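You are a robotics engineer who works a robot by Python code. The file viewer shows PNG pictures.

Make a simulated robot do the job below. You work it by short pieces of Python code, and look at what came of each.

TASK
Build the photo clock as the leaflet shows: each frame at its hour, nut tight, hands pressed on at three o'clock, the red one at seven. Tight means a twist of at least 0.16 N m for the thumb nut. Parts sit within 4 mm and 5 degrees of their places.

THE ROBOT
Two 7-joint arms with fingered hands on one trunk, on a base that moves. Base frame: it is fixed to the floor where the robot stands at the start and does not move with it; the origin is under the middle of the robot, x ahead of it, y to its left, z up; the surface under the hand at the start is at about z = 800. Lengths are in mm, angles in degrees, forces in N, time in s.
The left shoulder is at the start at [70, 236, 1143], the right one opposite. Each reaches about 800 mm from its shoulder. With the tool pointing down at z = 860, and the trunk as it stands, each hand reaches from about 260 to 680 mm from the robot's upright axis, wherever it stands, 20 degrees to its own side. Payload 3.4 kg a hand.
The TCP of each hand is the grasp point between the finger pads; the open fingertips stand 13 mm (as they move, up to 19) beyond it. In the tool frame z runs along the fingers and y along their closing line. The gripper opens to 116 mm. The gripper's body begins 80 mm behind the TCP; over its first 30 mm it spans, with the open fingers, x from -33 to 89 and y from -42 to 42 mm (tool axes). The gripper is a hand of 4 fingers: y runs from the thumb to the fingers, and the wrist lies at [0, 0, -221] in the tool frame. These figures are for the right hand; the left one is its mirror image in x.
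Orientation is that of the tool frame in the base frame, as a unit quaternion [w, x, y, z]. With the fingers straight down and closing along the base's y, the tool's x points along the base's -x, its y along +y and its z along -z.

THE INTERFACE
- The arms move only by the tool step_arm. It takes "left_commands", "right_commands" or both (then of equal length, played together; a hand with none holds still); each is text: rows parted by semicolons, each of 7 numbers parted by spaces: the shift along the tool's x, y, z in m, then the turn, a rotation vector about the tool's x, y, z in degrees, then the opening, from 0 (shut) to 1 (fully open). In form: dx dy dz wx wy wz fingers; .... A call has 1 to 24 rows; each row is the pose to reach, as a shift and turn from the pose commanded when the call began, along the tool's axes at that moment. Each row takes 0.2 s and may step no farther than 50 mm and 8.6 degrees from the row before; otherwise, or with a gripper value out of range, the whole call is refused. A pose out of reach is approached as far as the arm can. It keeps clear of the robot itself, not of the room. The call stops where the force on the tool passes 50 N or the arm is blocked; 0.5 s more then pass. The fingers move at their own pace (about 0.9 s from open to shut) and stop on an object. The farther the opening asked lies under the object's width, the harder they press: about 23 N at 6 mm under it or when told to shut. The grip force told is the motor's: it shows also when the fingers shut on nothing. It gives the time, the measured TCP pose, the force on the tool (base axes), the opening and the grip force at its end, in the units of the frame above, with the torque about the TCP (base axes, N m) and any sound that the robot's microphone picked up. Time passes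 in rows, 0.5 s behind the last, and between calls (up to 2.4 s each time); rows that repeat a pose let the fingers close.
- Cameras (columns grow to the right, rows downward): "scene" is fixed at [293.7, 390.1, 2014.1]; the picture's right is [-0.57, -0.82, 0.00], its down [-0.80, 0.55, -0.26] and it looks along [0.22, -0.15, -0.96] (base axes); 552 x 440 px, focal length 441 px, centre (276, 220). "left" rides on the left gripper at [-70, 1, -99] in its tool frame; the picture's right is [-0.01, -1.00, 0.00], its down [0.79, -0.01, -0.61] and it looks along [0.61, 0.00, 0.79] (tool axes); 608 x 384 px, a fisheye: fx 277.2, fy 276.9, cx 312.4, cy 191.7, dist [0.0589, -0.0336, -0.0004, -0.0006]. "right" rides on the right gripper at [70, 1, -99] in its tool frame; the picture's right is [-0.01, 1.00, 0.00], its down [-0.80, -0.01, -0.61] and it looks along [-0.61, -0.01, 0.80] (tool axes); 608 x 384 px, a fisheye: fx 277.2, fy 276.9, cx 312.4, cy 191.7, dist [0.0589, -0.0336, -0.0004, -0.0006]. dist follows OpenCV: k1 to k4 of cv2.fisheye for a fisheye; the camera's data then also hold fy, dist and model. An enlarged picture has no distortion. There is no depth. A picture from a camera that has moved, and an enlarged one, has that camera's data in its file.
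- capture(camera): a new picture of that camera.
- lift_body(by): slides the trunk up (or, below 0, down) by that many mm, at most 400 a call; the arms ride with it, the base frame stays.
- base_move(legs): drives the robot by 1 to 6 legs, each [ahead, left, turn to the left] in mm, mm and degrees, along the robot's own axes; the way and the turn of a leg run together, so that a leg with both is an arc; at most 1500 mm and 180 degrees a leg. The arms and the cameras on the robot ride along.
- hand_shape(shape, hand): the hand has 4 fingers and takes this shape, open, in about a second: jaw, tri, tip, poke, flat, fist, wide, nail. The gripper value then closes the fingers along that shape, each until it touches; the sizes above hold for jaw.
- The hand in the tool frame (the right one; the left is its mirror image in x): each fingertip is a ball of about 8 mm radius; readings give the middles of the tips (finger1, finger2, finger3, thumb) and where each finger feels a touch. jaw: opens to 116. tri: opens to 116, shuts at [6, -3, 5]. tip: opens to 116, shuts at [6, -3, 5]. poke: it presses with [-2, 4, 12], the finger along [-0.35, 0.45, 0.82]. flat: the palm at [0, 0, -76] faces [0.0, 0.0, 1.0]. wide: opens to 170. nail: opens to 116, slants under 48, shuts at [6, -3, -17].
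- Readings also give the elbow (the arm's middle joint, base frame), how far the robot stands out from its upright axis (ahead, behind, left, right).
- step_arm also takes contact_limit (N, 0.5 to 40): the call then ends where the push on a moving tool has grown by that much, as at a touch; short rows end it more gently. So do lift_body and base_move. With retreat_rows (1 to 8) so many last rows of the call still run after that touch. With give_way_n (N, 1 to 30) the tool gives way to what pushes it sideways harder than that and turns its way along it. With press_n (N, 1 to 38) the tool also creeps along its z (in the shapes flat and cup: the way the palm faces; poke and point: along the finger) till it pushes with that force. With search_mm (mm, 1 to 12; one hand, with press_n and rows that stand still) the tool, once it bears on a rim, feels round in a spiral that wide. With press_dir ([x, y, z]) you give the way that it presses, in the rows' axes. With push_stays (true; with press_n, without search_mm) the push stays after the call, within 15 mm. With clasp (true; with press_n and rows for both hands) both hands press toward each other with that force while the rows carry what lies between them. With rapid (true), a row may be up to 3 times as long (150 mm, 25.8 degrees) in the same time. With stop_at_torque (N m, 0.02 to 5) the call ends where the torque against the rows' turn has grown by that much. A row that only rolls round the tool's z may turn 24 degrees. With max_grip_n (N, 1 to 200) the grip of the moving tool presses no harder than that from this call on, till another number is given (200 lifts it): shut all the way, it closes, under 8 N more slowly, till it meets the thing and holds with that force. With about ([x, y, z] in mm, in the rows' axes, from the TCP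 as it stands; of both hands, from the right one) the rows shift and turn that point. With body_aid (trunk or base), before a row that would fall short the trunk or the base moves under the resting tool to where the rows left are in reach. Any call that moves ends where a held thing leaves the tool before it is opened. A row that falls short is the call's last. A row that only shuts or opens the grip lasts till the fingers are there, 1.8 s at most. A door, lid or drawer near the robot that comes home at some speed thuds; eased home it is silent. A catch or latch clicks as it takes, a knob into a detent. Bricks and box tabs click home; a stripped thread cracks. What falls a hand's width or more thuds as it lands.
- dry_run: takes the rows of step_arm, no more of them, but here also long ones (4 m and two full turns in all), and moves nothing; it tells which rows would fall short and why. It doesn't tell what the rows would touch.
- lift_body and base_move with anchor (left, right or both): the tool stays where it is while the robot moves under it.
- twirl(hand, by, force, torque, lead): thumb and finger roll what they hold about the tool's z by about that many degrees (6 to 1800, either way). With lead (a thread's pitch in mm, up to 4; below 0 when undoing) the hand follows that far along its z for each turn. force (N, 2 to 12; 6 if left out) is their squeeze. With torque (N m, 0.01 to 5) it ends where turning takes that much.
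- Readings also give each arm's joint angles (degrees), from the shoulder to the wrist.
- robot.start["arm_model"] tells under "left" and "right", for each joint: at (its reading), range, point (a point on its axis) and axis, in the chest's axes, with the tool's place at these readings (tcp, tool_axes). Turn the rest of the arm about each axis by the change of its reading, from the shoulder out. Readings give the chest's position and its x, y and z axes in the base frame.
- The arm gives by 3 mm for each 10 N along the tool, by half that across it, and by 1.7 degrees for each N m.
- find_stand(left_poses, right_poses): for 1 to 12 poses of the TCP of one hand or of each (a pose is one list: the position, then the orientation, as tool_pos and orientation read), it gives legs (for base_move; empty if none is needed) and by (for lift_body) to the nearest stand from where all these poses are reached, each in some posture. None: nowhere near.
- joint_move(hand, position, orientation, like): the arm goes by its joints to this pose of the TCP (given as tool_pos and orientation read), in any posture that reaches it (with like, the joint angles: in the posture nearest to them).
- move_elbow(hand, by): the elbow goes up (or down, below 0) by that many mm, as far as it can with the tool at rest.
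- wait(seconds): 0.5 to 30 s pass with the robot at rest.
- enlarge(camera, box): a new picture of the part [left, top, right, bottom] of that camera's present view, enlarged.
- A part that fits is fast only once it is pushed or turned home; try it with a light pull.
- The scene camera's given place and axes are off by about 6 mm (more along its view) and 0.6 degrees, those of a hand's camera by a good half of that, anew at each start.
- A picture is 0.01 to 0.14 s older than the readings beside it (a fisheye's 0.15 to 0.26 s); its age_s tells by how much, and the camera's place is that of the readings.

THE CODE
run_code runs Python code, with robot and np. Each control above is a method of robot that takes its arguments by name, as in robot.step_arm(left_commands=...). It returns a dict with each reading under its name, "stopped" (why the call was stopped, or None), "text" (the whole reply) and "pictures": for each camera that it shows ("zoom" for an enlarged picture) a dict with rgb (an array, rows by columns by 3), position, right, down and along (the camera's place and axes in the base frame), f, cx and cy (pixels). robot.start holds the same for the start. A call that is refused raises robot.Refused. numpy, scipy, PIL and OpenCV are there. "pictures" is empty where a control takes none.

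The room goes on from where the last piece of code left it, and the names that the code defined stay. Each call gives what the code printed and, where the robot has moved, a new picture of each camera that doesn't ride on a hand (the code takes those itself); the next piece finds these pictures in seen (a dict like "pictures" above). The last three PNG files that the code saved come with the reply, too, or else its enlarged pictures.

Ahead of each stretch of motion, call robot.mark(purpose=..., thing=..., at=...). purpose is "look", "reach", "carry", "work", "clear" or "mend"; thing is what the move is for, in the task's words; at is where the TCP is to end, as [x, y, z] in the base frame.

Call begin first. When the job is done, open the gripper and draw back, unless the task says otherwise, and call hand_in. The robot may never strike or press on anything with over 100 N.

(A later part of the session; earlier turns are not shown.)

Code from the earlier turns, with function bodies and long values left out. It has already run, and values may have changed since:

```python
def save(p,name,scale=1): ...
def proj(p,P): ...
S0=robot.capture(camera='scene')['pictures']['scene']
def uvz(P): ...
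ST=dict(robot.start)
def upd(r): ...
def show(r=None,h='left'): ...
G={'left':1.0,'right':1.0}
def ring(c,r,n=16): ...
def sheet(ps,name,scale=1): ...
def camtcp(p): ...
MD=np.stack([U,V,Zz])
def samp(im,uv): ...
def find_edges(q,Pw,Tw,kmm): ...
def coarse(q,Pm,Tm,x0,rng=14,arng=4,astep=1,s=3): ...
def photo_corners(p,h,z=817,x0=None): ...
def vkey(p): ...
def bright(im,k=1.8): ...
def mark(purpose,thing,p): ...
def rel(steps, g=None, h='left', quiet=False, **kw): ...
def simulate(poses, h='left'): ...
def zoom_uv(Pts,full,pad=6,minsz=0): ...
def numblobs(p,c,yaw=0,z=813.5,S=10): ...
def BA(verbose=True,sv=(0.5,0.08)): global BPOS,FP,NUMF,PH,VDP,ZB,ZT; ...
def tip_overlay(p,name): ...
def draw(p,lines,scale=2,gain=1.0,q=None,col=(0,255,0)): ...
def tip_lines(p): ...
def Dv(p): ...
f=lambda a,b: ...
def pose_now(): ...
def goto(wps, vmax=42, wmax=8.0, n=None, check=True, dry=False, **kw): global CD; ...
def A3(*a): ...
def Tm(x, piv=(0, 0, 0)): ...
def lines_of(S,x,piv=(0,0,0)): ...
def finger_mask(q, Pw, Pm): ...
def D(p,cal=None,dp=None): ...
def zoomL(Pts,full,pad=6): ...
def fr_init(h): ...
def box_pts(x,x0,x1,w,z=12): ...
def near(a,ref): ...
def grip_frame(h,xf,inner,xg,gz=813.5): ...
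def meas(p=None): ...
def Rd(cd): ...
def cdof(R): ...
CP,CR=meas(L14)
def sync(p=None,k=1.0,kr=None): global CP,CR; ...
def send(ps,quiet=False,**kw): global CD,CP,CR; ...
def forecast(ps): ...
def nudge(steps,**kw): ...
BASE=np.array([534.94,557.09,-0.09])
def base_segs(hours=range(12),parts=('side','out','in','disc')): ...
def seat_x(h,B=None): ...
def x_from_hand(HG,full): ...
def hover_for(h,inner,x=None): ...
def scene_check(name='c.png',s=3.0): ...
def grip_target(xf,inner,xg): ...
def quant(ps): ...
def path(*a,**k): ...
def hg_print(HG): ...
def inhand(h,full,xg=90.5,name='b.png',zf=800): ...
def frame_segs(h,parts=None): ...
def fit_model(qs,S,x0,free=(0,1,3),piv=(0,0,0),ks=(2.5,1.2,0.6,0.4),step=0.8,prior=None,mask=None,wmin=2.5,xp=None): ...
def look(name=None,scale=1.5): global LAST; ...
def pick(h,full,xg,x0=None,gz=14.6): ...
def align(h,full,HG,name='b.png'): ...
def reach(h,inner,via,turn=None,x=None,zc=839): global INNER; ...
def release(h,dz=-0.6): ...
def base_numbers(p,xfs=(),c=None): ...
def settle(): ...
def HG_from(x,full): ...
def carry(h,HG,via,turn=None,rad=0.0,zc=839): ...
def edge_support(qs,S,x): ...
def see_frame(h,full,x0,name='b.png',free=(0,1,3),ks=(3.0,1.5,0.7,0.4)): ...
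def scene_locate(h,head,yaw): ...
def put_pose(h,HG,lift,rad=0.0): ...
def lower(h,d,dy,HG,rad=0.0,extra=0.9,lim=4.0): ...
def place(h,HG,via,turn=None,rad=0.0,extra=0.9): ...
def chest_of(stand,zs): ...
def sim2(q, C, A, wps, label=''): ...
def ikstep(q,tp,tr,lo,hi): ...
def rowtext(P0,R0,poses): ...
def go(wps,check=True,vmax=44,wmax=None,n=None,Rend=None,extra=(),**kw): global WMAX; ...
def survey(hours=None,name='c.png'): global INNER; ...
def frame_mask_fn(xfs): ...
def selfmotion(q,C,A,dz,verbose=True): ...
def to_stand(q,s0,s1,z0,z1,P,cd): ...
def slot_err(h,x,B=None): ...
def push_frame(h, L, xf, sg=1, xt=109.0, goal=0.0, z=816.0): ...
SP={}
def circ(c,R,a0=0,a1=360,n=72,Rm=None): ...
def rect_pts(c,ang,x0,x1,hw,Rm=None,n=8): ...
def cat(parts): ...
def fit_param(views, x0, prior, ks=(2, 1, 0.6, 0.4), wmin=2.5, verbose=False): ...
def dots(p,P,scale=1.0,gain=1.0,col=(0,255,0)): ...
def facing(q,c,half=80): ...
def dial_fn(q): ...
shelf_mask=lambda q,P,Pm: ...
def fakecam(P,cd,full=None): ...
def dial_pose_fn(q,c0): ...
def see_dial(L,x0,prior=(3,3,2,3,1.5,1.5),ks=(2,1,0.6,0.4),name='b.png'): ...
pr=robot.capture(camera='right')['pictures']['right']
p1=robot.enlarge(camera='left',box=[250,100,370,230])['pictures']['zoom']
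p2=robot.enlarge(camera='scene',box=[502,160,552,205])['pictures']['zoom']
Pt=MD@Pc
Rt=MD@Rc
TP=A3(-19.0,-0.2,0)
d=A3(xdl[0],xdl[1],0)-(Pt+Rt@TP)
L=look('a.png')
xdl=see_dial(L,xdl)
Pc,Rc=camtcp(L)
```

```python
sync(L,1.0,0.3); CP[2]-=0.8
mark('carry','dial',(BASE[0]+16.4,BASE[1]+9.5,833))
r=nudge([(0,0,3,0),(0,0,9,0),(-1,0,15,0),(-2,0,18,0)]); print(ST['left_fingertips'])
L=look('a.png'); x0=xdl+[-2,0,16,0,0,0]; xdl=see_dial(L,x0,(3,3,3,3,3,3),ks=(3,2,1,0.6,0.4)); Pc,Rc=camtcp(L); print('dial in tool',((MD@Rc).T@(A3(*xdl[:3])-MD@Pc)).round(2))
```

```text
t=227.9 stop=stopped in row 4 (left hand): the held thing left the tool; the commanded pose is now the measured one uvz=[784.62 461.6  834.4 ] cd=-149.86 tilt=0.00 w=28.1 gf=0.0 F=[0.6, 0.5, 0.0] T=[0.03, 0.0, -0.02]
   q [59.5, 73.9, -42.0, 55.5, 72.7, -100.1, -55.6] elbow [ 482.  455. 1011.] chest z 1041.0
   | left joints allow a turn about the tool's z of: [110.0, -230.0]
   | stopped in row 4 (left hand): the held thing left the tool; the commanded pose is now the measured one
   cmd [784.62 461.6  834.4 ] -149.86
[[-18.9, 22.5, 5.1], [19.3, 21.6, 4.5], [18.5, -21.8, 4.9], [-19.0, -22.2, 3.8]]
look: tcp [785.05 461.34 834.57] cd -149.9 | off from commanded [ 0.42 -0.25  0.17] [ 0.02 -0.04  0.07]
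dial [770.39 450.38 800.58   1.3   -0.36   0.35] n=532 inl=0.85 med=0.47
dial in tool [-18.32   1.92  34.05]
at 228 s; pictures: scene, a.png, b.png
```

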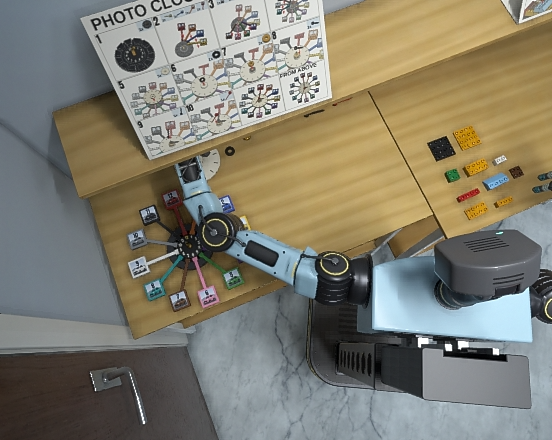

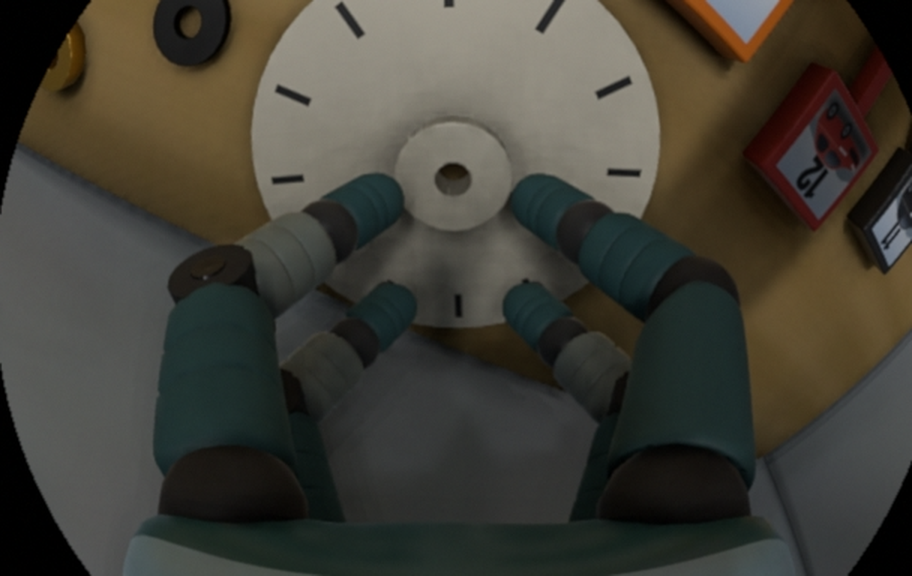

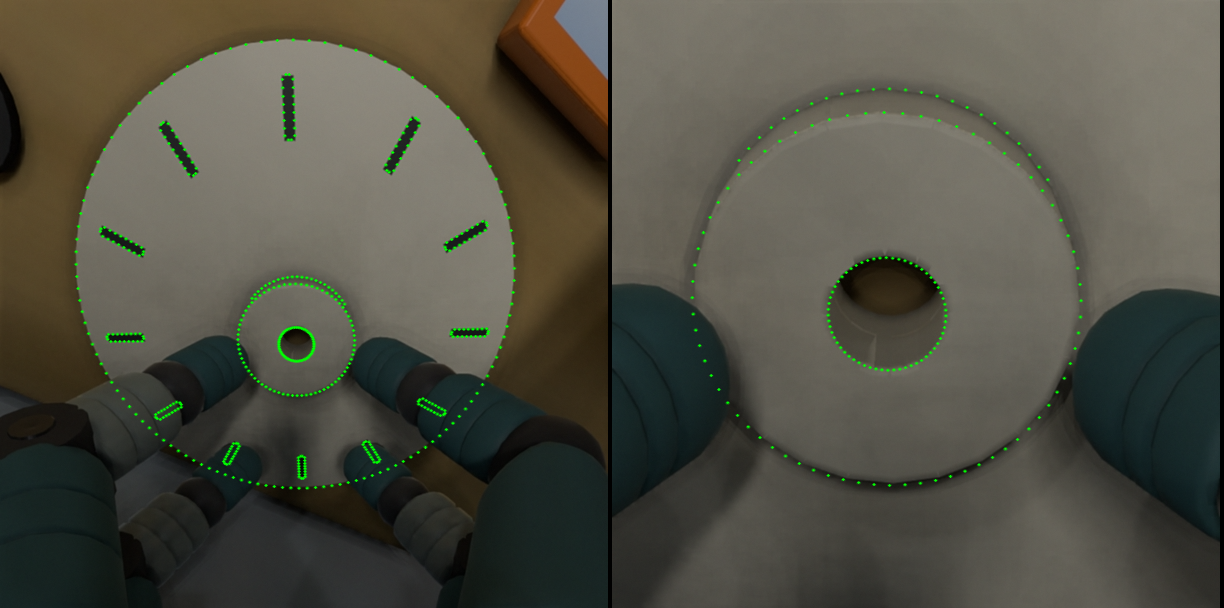

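```python
mark('mend','dial',(786.8,459.9,800))
r=upd(robot.hand_shape(shape='nail',hand='left')); show(r); print(ST['left_fingertips']); G['left']=1.0
Pc,Rc=camtcp(L); d=A3(xdl[0],xdl[1],0)-(MD@Pc+MD@Rc@TP); d[2]=0; print(d)
r=nudge([(d[0]*0.5,d[1]*0.5,-1,0,0.40),(d[0],d[1],-3,0,0.40),(d[0],d[1],-5,0,0.40),(d[0],d[1],-6,0,0.40)]); print(ST['left_fingertips'])
settle(); L=look('a.png'); print(ST['left_fingertips'])
p1=robot.enlarge(camera='left',box=[200,90,420,300])['pictures']['zoom']; save(p1,'b.png',1.6)
```

```text
t=228.8 stop=None uvz=[784.64 461.5  834.3 ] cd=-149.86 tilt=0.00 w=115.4 gf=0.1 F=[-0.1, -0.3, 0.1] T=[0.01, 0.03, 0.05]
   q [59.5, 73.9, -42.0, 55.5, 72.7, -100.1, -55.6] elbow [ 482.  455. 1011.] chest z 1041.0
[[-18.7, 63.6, 4.8], [19.2, 62.7, 5.8], [19.0, -64.2, 6.3], [-17.8, -64.1, 4.9]]
[ 1.7015592  -1.50875707  0.        ]
t=230.2 stop=None uvz=[788.32 458.98 829.1 ] cd=-149.86 tilt=0.00 w=50.3 gf=3.2 F=[0.0, -0.5, -0.7] T=[0.01, 0.01, -0.01]
   q [59.4, 73.1, -42.2, 54.5, 72.3, -99.5, -55.9] elbow [ 482.  455. 1008.] chest z 1041.0
   | left joints allow a turn about the tool's z of: [110.0, -230.0]
   cmd [786.33 460.09 828.4 ] -149.97
[[-18.4, 31.2, -12.2], [18.7, 31.6, -11.0], [18.3, -30.9, -10.8], [-19.2, -29.4, -11.8]]
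look: tcp [788.39 459.77 828.3 ] cd -149.87 | off from commanded [ 2.06 -0.31 -0.1 ] [ 0.05 -0.03  0.1 ]
[[-19.2, 28.6, -13.0], [19.3, 28.2, -11.7], [19.5, -27.9, -12.3], [-19.2, -27.8, -13.7]]
at 231 s; pictures: scene, a.png, b.png
```

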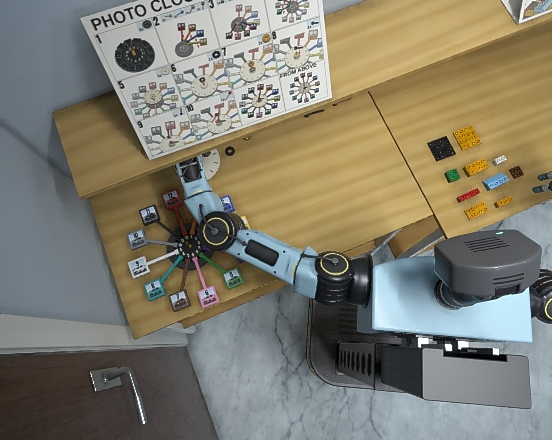

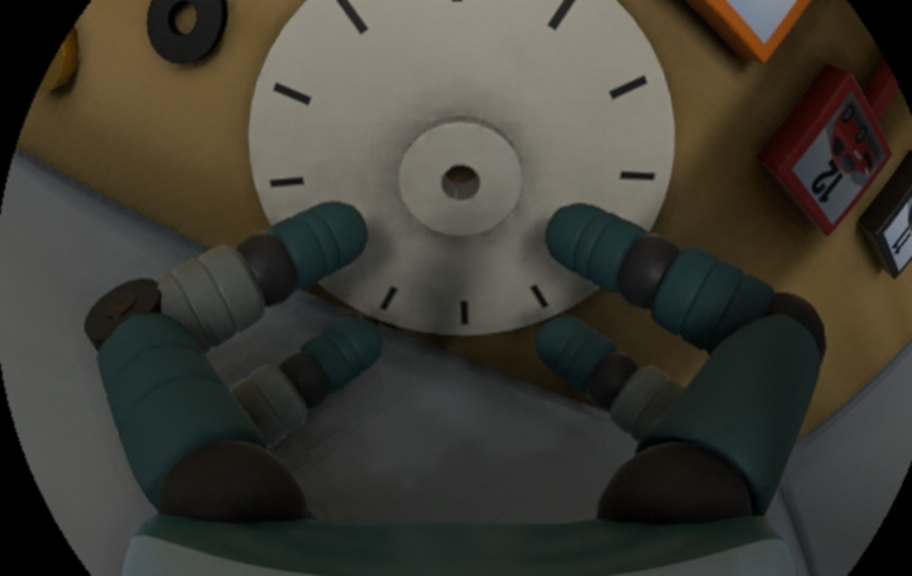

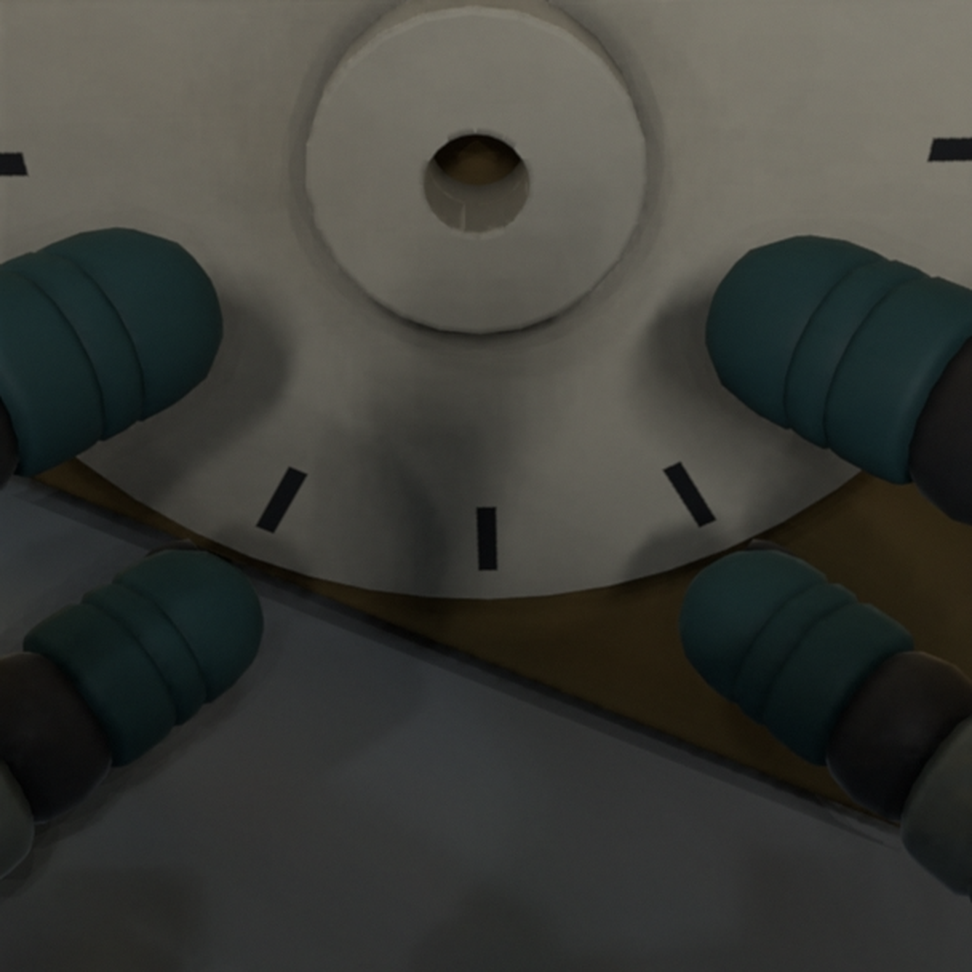

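```python
xdl=see_dial(L,np.r_[xdl[:2],800,xdl[3],0,0],(3,3,2,3,0,0))
sync(L,1.0,0.3); Pc,Rc=camtcp(L); Pt=MD@Pc
d=A3(xdl[0],xdl[1],0)-Pt; d[2]=0; ztouch=xdl[2]+5.8+9.0-12.7; H=Pt[2]-ztouch; print(d,ztouch,H)
r=nudge([(d[0]*0.4,d[1]*0.4,-4,0),(d[0]*0.85,d[1]*0.85,-9,0),(d[0],d[1],-14,0),(d[0],d[1],-19,0),(d[0],d[1],-H+2.5,0),(d[0],d[1],-H+1.5,0)],quiet=True)
r=nudge([(0,0,0,0)]*5,press_n=4); print(ST['left_fingertips'],ST.get('left_touch'))
L=look('a.png'); xdl=see_dial(L,xdl,(3,3,2,3,0,0)); Pc,Rc=camtcp(L); print('dial in tool',((MD@Rc).T@(A3(*xdl[:3])-MD@Pc)).round(2))
```

```text
dial [771.03 450.46 799.43   1.32   0.     0.  ] n=616 inl=0.86 med=0.57
[-17.34768851  -9.64468305   0.        ] 801.532652128299 26.425829644701594
t=234.2 stop=None uvz=[770.46 450.45 799.5 ] cd=-149.86 tilt=0.00 w=45.7 gf=0.1 F=[0.4, 0.1, 5.3] T=[0.04, 0.02, 0.01]
   q [49.3, 78.5, -42.3, 63.9, 80.0, -93.3, -50.4] elbow [ 465.  473. 1010.] chest z 1041.1
   | left_mean force: [0.34, -0.07, 2.21]
   | left_touch: [[-19.1, 28.2, -4.7], [18.9, 28.1, -4.7], [18.0, -27.9, -5.2], [-22.7, -27.8, -5.4]]
   | left joints allow a turn about the tool's z of: [120.0, -220.0]
   cmd [771.04 450.13 799.5 ] -149.94
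[[-18.8, 27.7, -14.2], [19.2, 27.7, -14.3], [19.8, -28.5, -14.1], [-18.9, -28.1, -13.8]] [[-19.1, 28.2, -4.7], [18.9, 28.1, -4.7], [18.0, -27.9, -5.2], [-22.7, -27.8, -5.4]]
look: tcp [769.86 449.92 799.69] cd -149.95 | off from commanded [-1.19 -0.21  0.19] [ 0.03  0.03 -0.01]
dial [769.98 449.78 799.8    1.21   0.     0.  ] n=545 inl=0.89 med=0.58
dial in tool [ 0.38  0.11 -0.03]
at 234 s; pictures: scene, a.png, b.png
```

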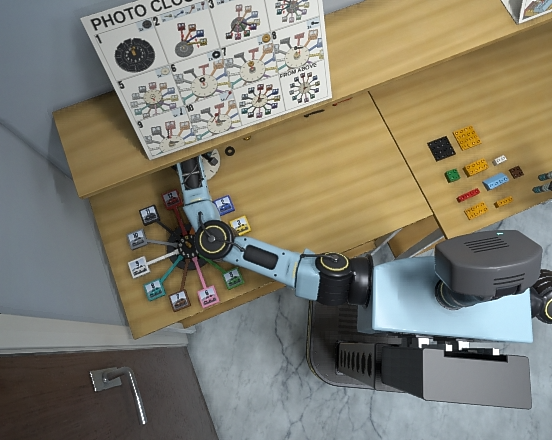

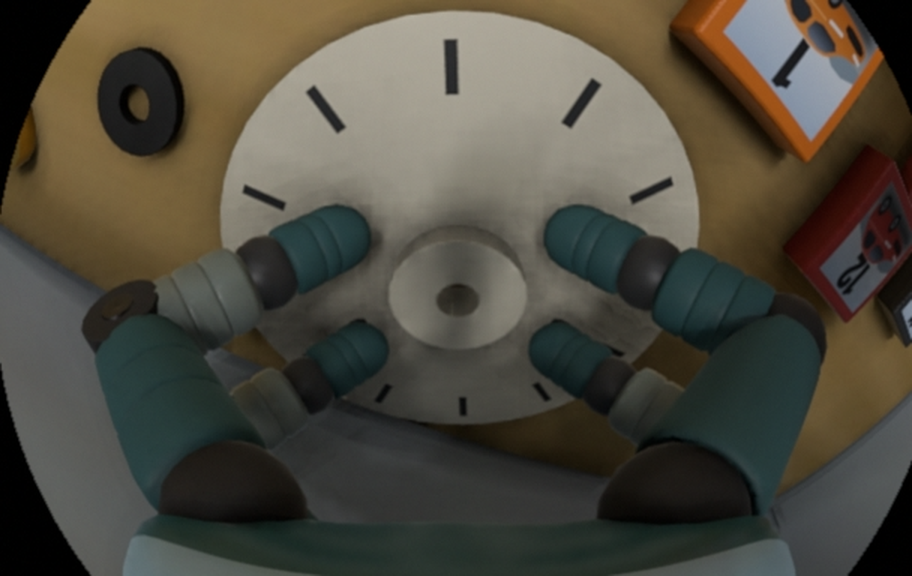

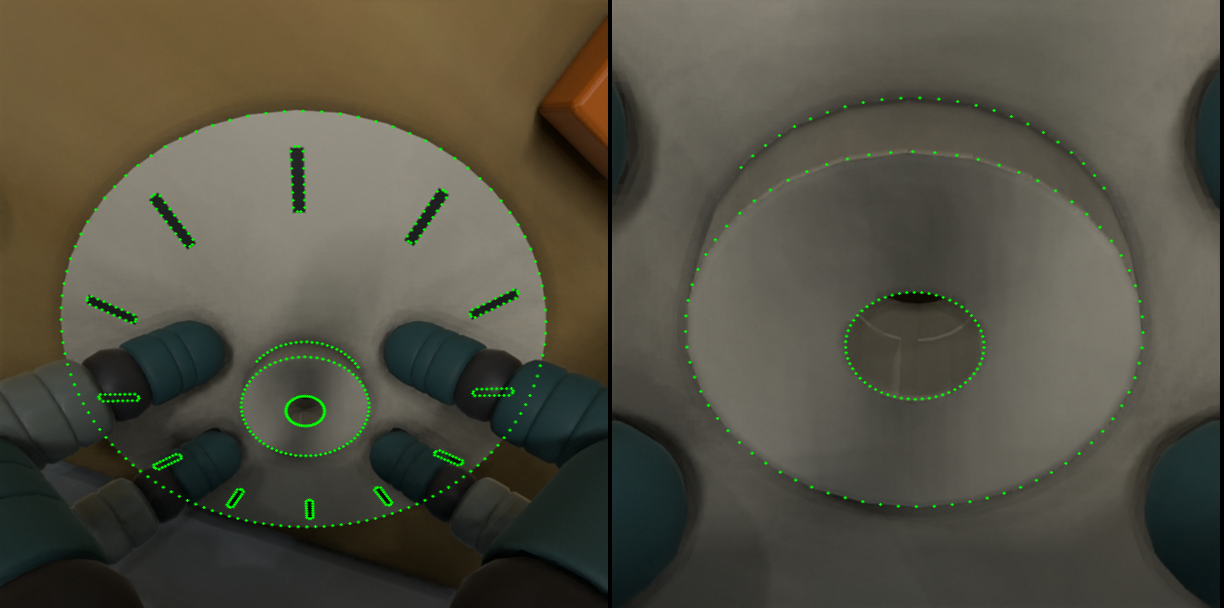

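```python
r=nudge([(0,0,0,0,0.10)]*3,press_n=5,max_grip_n=14); print(ST['left_fingertips'])
L=look('a.png'); xdl=see_dial(L,xdl); Pc,Rc=camtcp(L); print('dial in tool',((MD@Rc).T@(A3(*xdl[:3])-MD@Pc)).round(2))
```

```text
t=235.5 stop=None uvz=[770.09 450.27 797.5 ] cd=-149.86 tilt=0.11 w=14.5 gf=8.4 F=[1.0, 0.2, 1.9] T=[-0.03, -0.03, 0.02]
   q [48.9, 78.7, -42.4, 64.2, 80.2, -92.9, -50.2] elbow [ 463.  474. 1010.] chest z 1040.6
   | left_mean force: [0.2, 0.19, -0.06]
   | left_touch: [[-13.2, 9.0, -13.1], [12.9, 9.0, -13.1], [13.7, -9.5, -12.5], [-14.1, -9.9, -12.6]]
   | left joints allow a turn about the tool's z of: [120.0, -220.0]
   cmd [771.04 450.13 797.5 ] -149.94
[[-19.1, 12.4, -19.7], [18.8, 12.7, -18.9], [18.9, -13.0, -20.6], [-18.9, -13.1, -18.9]]
look: tcp [769.11 449.93 797.68] cd -149.95 | off from commanded [-1.93 -0.2   0.18] [ 0.04 -0.07 -0.01]
dial [767.67 449.27 800.08   2.49   0.03   0.03] n=402 inl=0.89 med=0.60
dial in tool [-1.15 -0.06 -2.33]
at 236 s; pictures: scene, a.png, b.png
```

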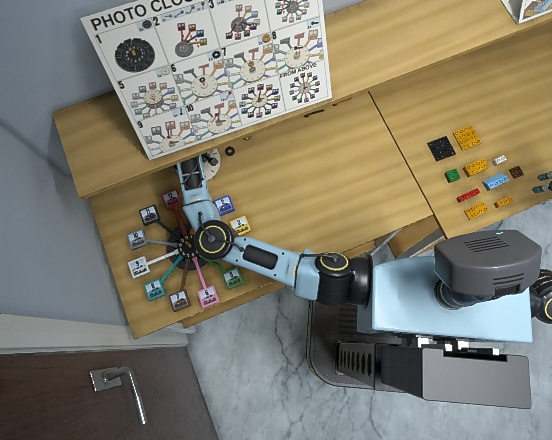

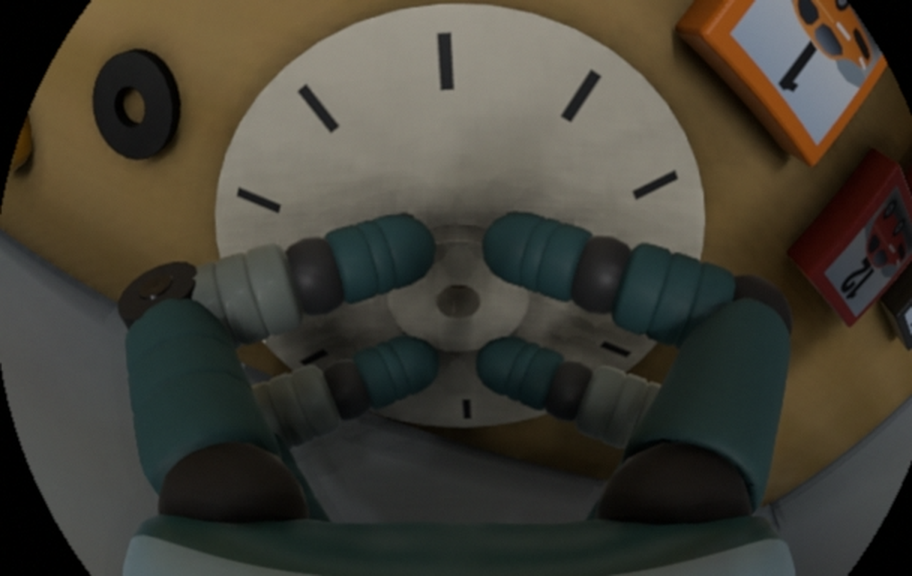

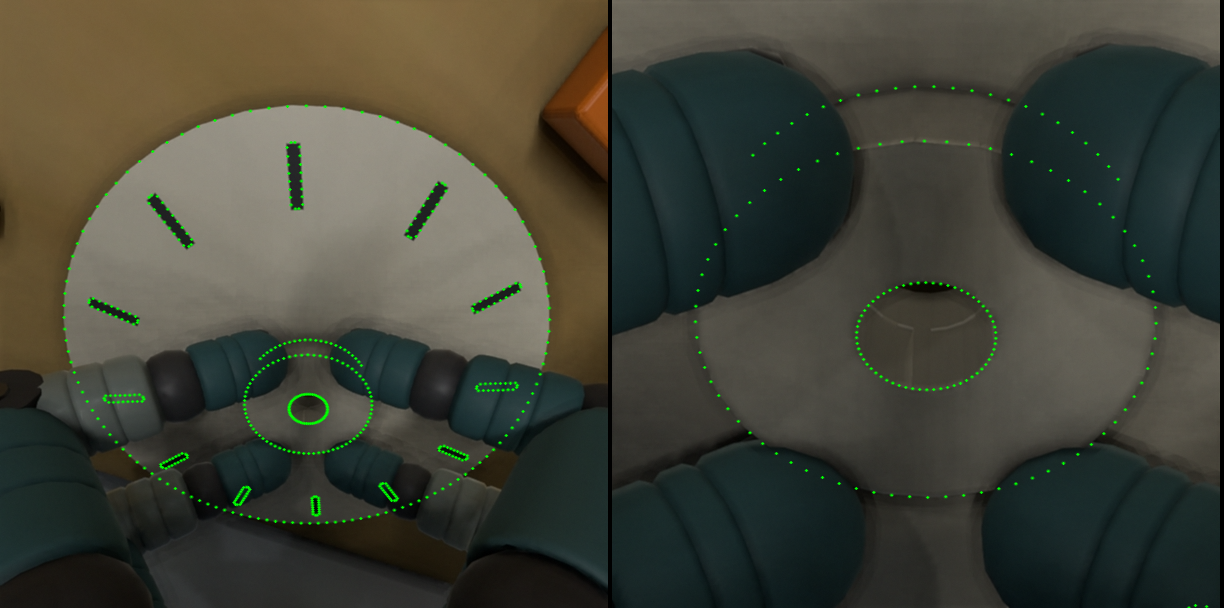

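```python
sync(L,1.0,0.0)
mark('carry','dial',(BASE[0],BASE[1],812))
r=nudge([(0,0,1,0),(0,0,3,0),(0,0,6,0),(0,0,7,0)]); print(ST['left_fingertips'])
L=look('a.png'); xdl=see_dial(L,xdl+[0,0,6,0,0,0],(3,3,3,3,3,3),ks=(3,2,1,0.6,0.4)); Pc,Rc=camtcp(L); print('dial in tool',((MD@Rc).T@(A3(*xdl[:3])-MD@Pc)).round(2))
```

```text
t=237.3 stop=stopped in row 4 (left hand): the held thing left the tool; the commanded pose is now the measured one uvz=[770.15 450.49 804.7 ] cd=-149.86 tilt=0.00 w=11.1 gf=0.0 F=[-0.2, 0.0, 0.8] T=[0.03, -0.02, 0.02]
   q [49.7, 78.7, -42.0, 64.1, 79.8, -94.1, -50.4] elbow [ 466.  472. 1011.] chest z 1040.6
   | left joints allow a turn about the tool's z of: [120.0, -220.0]
   | stopped in row 4 (left hand): the held thing left the tool; the commanded pose is now the measured one
   cmd [770.15 450.49 804.7 ] -149.86
[[-19.4, 14.1, -18.1], [19.0, 14.3, -16.3], [19.1, -13.9, -17.3], [-18.5, -14.5, -16.5]]
look: tcp [770.45 450.98 804.49] cd -149.97 | off from commanded [ 0.31  0.49 -0.21] [ 0.07 -0.02 -0.03]
dial [769.84 450.65 799.38   3.18  -0.     0.08] n=429 inl=0.91 med=0.53
dial in tool [-0.92  0.1   5.02]
at 237 s; pictures: scene, a.png, b.png
```

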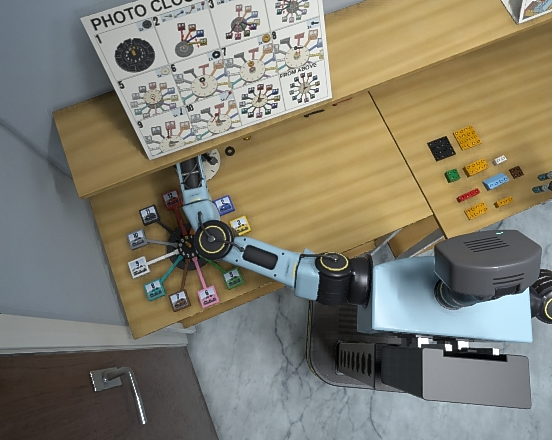

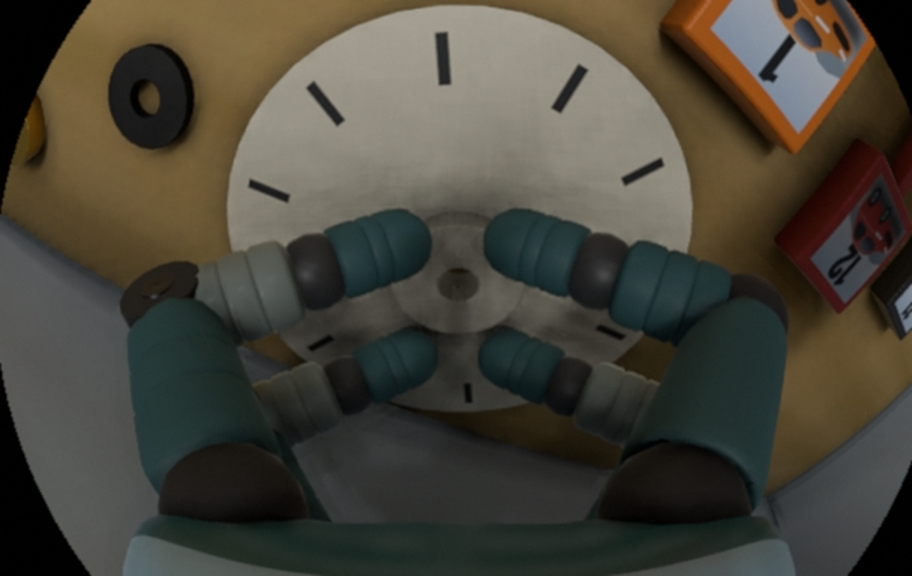

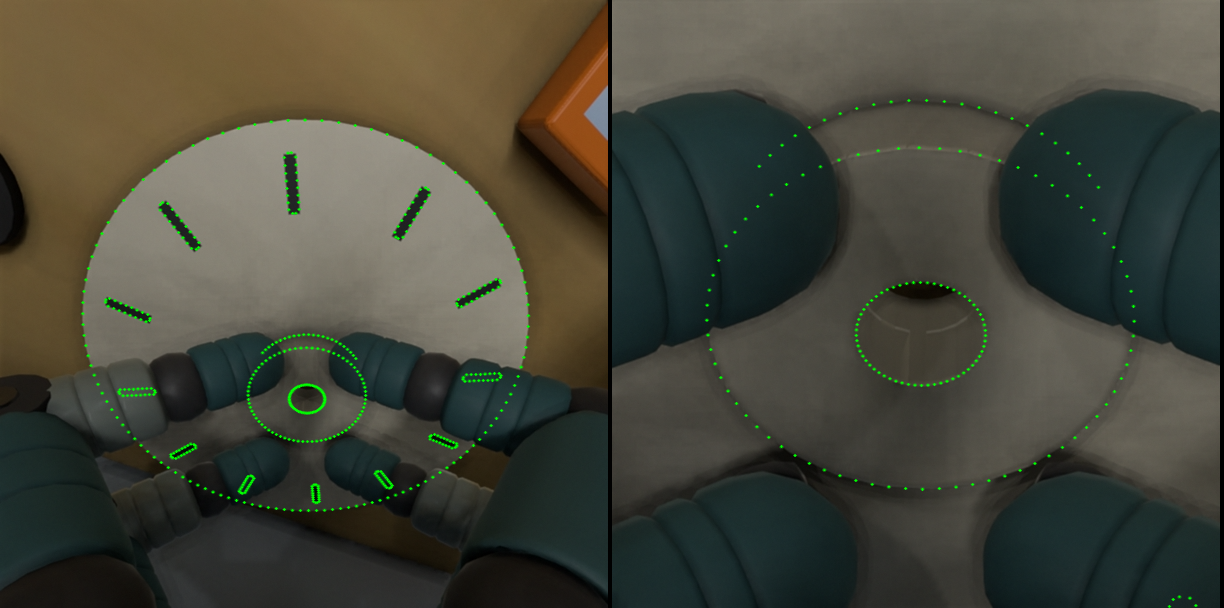

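```python
mark('mend','dial',(786.3,460.1,799.5))
sync(L,1.0,0.0); Pc,Rc=camtcp(L); d=A3(xdl[0],xdl[1],0)-(MD@Pc+MD@Rc@TP); d[2]=0; print(d)
r=nudge([(0,0,0,0,0.40),(0,0,0,0,0.40),(d[0]*0.5,d[1]*0.5,-1,0,0.40),(d[0],d[1],-2,0,0.40),(d[0],d[1],-3.5,0,0.40)],quiet=True)
r=nudge([(0,0,0,0,0.40)]*4,press_n=3); print(ST['left_fingertips'])
L=look('a.png'); xdl=see_dial(L,xdl,(3,3,2,3,0,0)); Pc,Rc=camtcp(L); dt=(MD@Rc).T@(A3(*xdl[:3])-MD@Pc); print('dial in tool',dt.round(2))
if abs(dt[0]+19)<1.3 and abs(dt[1])<1.5:
    r=nudge([(0,0,0,0,0.0)],press_n=3,max_grip_n=5); print(ST['left_fingertips'])
    L=look('a.png'); xdl=see_dial(L,xdl); Pc,Rc=camtcp(L); print('dial in tool',((MD@Rc).T@(A3(*xdl[:3])-MD@Pc)).round(2))
```

```text
[15.81823119  8.77556157  0.        ]
t=240.2 stop=None uvz=[786.36 458.07 800.4 ] cd=-149.97 tilt=0.11 w=45.0 gf=0.1 F=[0.3, 0.4, 4.2] T=[0.06, 0.08, -0.01]
   q [54.1, 73.5, -42.0, 55.4, 74.6, -95.1, -55.2] elbow [ 481.  458. 1004.] chest z 1040.6
   | left_mean force: [0.41, 0.45, 2.02]
   | left_touch: [[-17.3, 27.5, -4.7], -, [17.6, -28.2, -5.1], [-22.7, -28.0, -5.2]]
   | left joints allow a turn about the tool's z of: [110.0, -230.0]
   cmd [786.27 459.76 800.4 ] -149.94
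[[-18.3, 28.5, -14.8], [18.4, 27.9, -14.6], [19.0, -28.0, -14.7], [-18.8, -27.4, -14.2]]
look: tcp [786.23 458.01 799.98] cd -150.04 | off from commanded [-0.04 -1.74 -0.42] [-0.04 -0.02 -0.1 ]
dial [769.76 448.93 799.74   3.14  -0.     0.08] n=532 inl=0.86 med=0.62
dial in tool [-18.75  -0.34   0.05]
t=241.1 stop=None uvz=[785.69 458.34 798.5 ] cd=-149.97 tilt=0.11 w=28.8 gf=0.0 F=[0.1, 0.3, -0.1] T=[-0.01, 0.01, -0.02]
   q [53.9, 73.6, -42.0, 55.6, 74.7, -94.9, -55.1] elbow [ 481.  458. 1004.] chest z 1040.5
   | left_touch: [[-17.9, 17.3, -15.2], -, -, [-19.4, -16.1, -14.7]]
   | left joints allow a turn about the tool's z of: [110.0, -230.0]
   cmd [786.27 459.76 798.5 ] -149.94
[[-19.0, 23.3, -16.8], [18.7, 22.5, -17.0], [18.9, -22.8, -17.1], [-19.0, -22.1, -17.5]]
look: tcp [786.48 458.84 798.68] cd -149.95 | off from commanded [ 0.21 -0.92  0.18] [-0.06 -0.06 -0.01]
dial [770.66 449.44 800.49   3.33  -0.09  -0.06] n=486 inl=0.90 med=0.50
dial in tool [-18.8    0.22  -1.76]
at 241 s; pictures: scene, a.png, b.png
```

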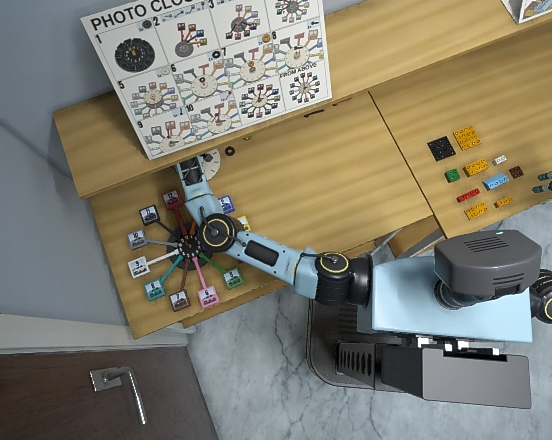

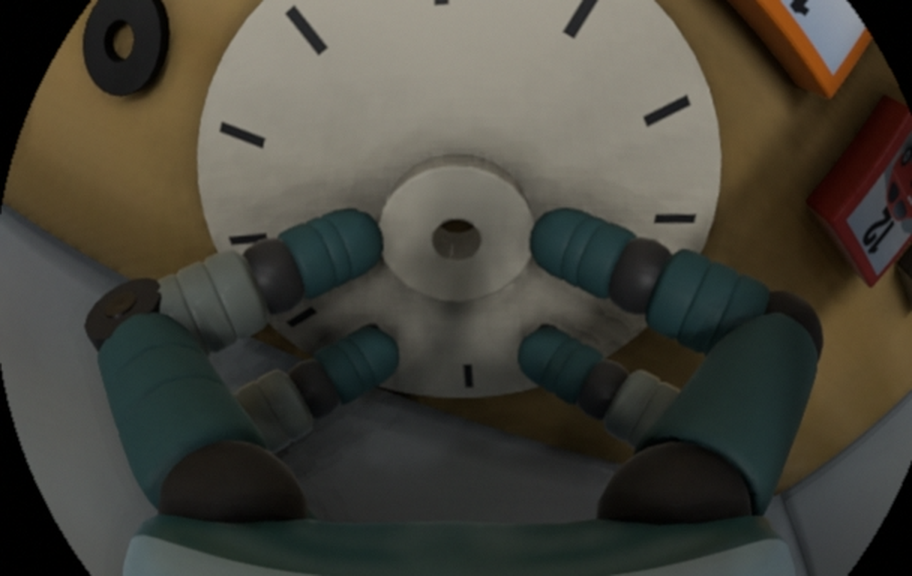

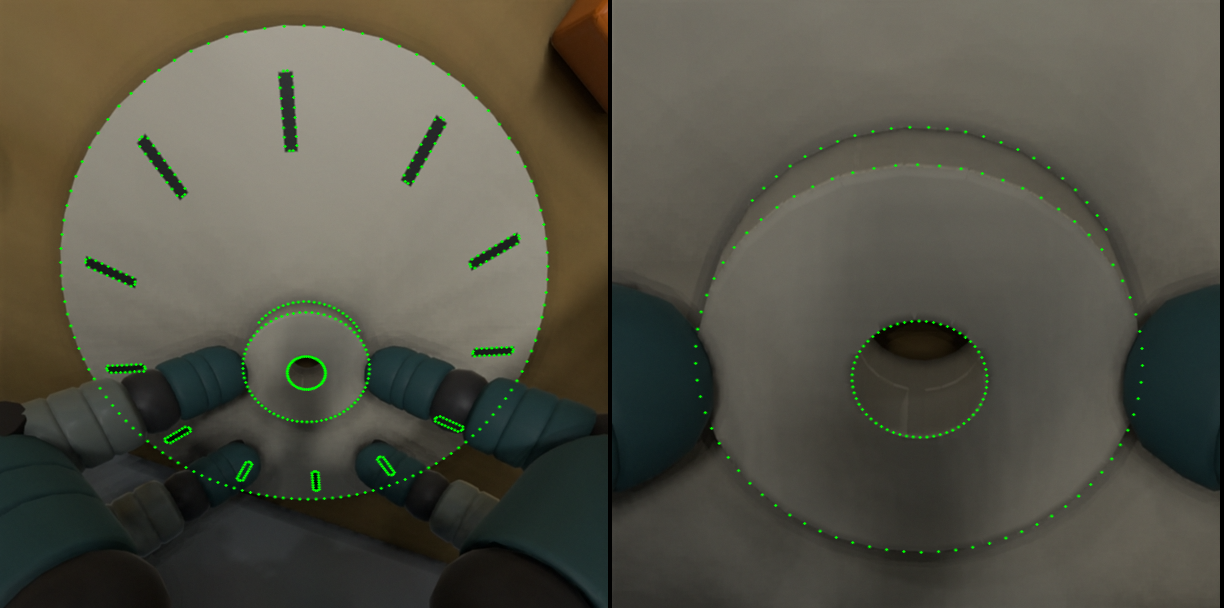

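```python
r=nudge([(0,0,0,0,0.0)]*3,press_n=4,max_grip_n=5); print(ST['left_fingertips'])
L=look('a.png'); xdl=see_dial(L,xdl); Pc,Rc=camtcp(L); print('dial in tool',((MD@Rc).T@(A3(*xdl[:3])-MD@Pc)).round(2))
```

```text
t=242.3 stop=None uvz=[785.36 458.48 796.6 ] cd=-149.97 tilt=0.26 w=19.4 gf=5.1 F=[-0.2, 1.6, 2.8] T=[0.0, 0.1, -0.04]
   q [53.7, 73.5, -42.0, 55.2, 74.8, -94.7, -55.3] elbow [ 475.  456. 1002.] chest z 1040.6
   | left_mean force: [0.25, 0.43, 2.04]
   | left_touch: [[-17.9, 16.9, -15.3], -, -, [-19.7, -16.1, -14.0]]
   | left joints allow a turn about the tool's z of: [110.0, -230.0]
   cmd [786.27 459.76 796.6 ] -149.94
[[-18.8, 22.9, -18.6], [19.2, 7.6, -18.9], [18.8, -7.6, -18.5], [-19.0, -22.1, -17.5]]
look: tcp [784.72 459.31 796.09] cd -150.01 | off from commanded [-1.55 -0.45 -0.51] [-0.08  0.09 -0.07]
dial [768.66 449.96 798.78   3.47   0.17   0.  ] n=452 inl=0.91 med=0.59
dial in tool [-18.53   0.52  -2.88]
at 242 s; pictures: scene, a.png, b.png
```

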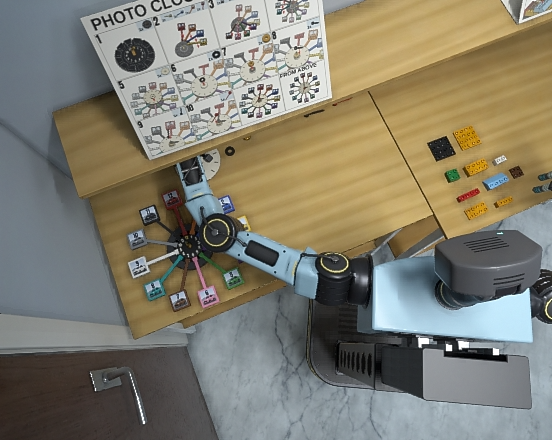

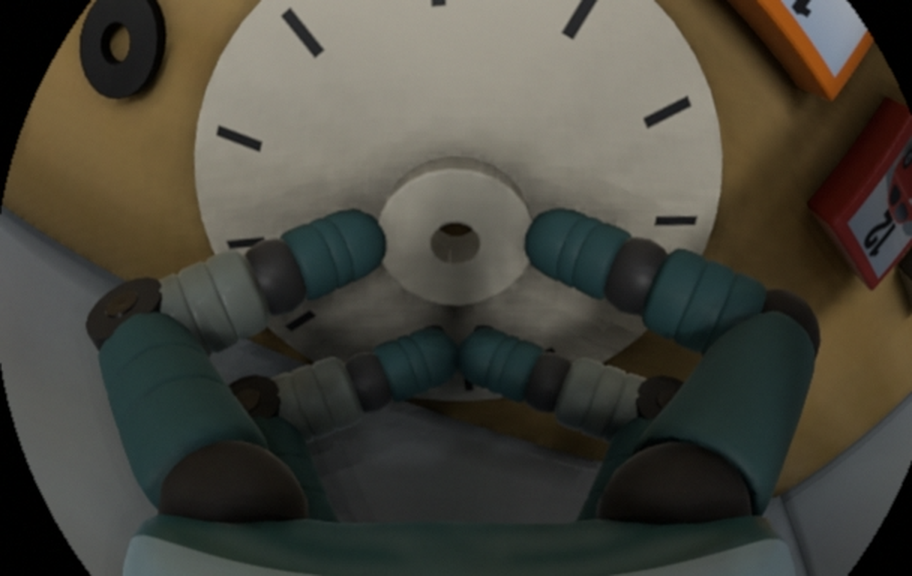

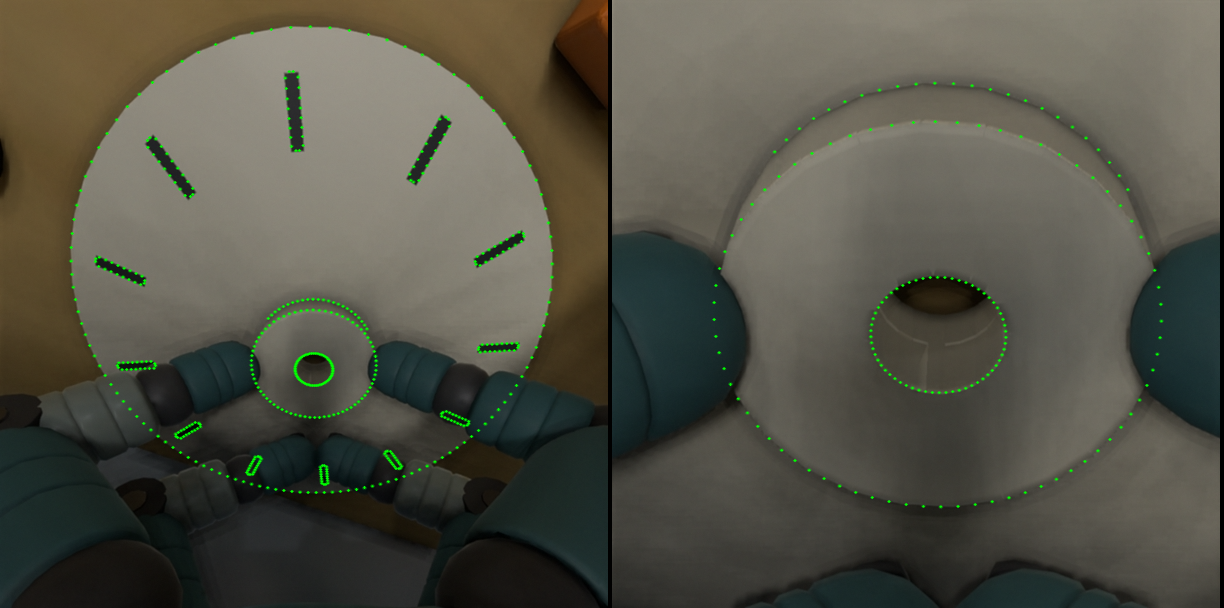

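```python
sync(L,1.0,0.0)
mark('carry','dial',(BASE[0]+16.4,BASE[1]+9.5,812))
r=nudge([(0,0,1,0),(0,0,2.5,0),(0,0,4.5,0),(0,0,6.5,0),(0,0,6.5,0),(0,0,6.5,0)]); print(ST['left_fingertips'])
L=look('a.png'); xdl=see_dial(L,xdl+[0,0,3,0,0,0],(3,3,3,3,3,3),ks=(3,2,1,0.6,0.4)); Pc,Rc=camtcp(L); print('dial in tool',((MD@Rc).T@(A3(*xdl[:3])-MD@Pc)).round(2))
```

```text
t=243.7 stop=None uvz=[785.31 461.23 803.1 ] cd=-149.97 tilt=0.11 w=16.3 gf=5.0 F=[-0.1, -0.6, 0.4] T=[0.0, 0.01, -0.01]
   q [54.2, 73.7, -41.8, 55.6, 74.6, -95.4, -55.2] elbow [ 482.  457. 1004.] chest z 1040.6
   | left_mean force: [-0.13, -0.01, -0.44]
   | left_touch: [[-14.2, 16.6, -10.6], -, -, [-23.0, -16.8, -9.7]]
   | left joints allow a turn about the tool's z of: [110.0, -230.0]
   cmd [784.72 459.31 802.59] -149.94
[[-18.8, 19.5, -18.4], [19.1, 5.8, -18.4], [19.3, -6.3, -18.0], [-18.7, -19.5, -18.3]]
look: tcp [785.   459.28 802.54] cd -149.96 | off from commanded [ 0.28 -0.03 -0.04] [ 0.01  0.   -0.02]
dial [768.89 448.28 800.43   4.25   0.13   0.01] n=465 inl=0.90 med=0.44
dial in tool [-18.92   0.8    1.86]
at 244 s; pictures: scene, a.png, b.png
```

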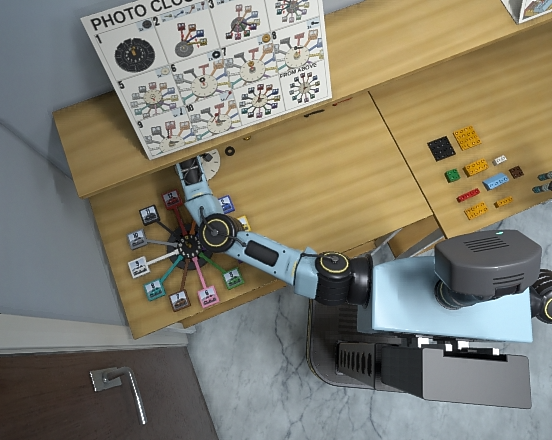

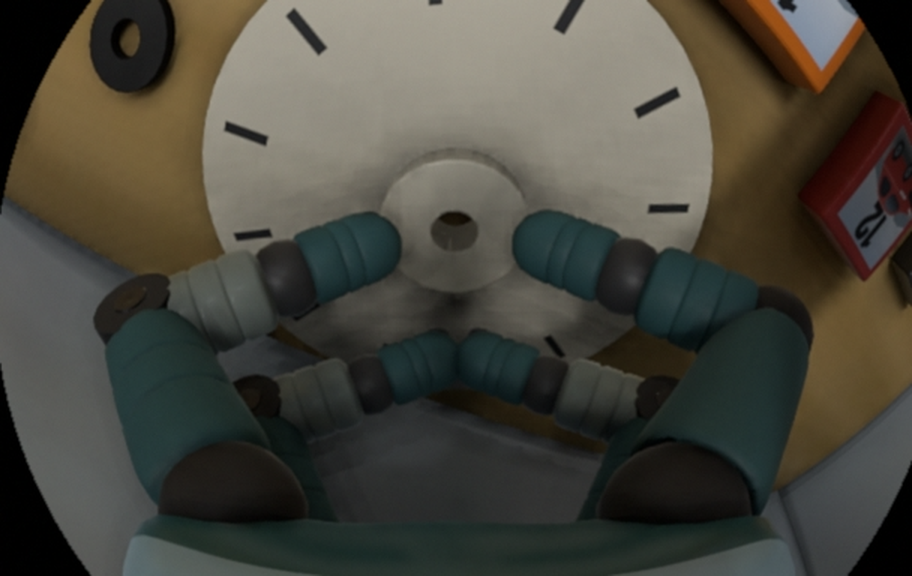

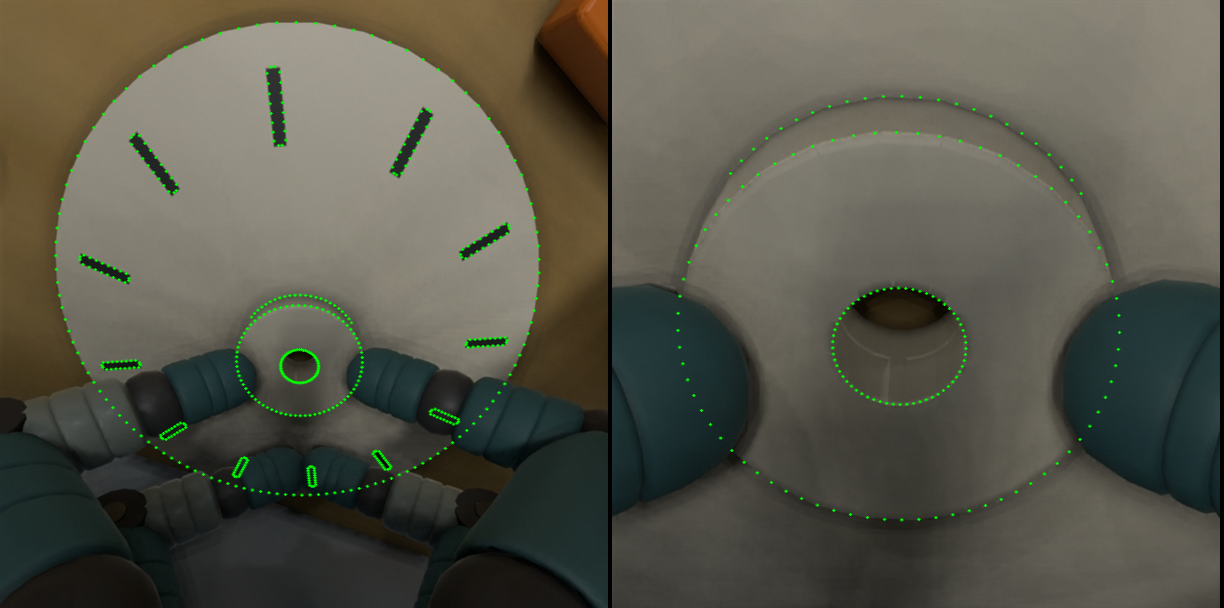

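```python
def washer_fn(q,c0):
    lo_,hi_=facing(q,c0,60)
    def fn(x): # u,v,z0,R,Rh,t
        return cat([circ(A3(x[0],x[1],x[2]+x[5]),x[3]),circ(A3(x[0],x[1],x[2]+x[5]),x[4],n=40),circ(A3(x[0],x[1],x[2]),x[3],lo_,hi_,24)])
    return fn
c=A3(763,349,800); vs=[(D(SP[k]),washer_fn(D(SP[k]),c),None) for k in('washer3','wn_scene')]
xw,info=fit_param(vs,[763,349,800,15,5.5,3],[3,3,1,1,1,1]); print('washer',xw.round(2),info)
pw=zoomL(ring(A3(*xw[:2],802),20),L); x2,info=fit_param([(D(pw),washer_fn(D(pw),c),None)],xw,[3,3,3,0,0,0]); print('washer now',x2.round(2),info)
uv=proj(D(S0),A3(745,415,804)); p=robot.enlarge(camera='scene',box=[int(uv[0]-25),int(uv[1]-20),int(uv[0]+25),int(uv[1]+20)])['pictures']['zoom']
pz=zoomL([A3(702,450,803),A3(720,400,803),A3(700,400,803),A3(690,480,803)],L)
sheet([dots(SP['washer3'],vs[0][1](xw)[0]),dots(pw,washer_fn(D(pw),c)(x2)[0])],'a.png'); sheet([p,pz],'b.png')
```

```text
washer [762.61 349.32 802.58  15.34   4.62   1.13] n=257 inl=0.58 med=1.32
washer now [760.91 353.12 808.37  15.34   4.62   1.13] n=125 inl=0.37 med=1.92
at 244 s; pictures: a.png, b.png
```

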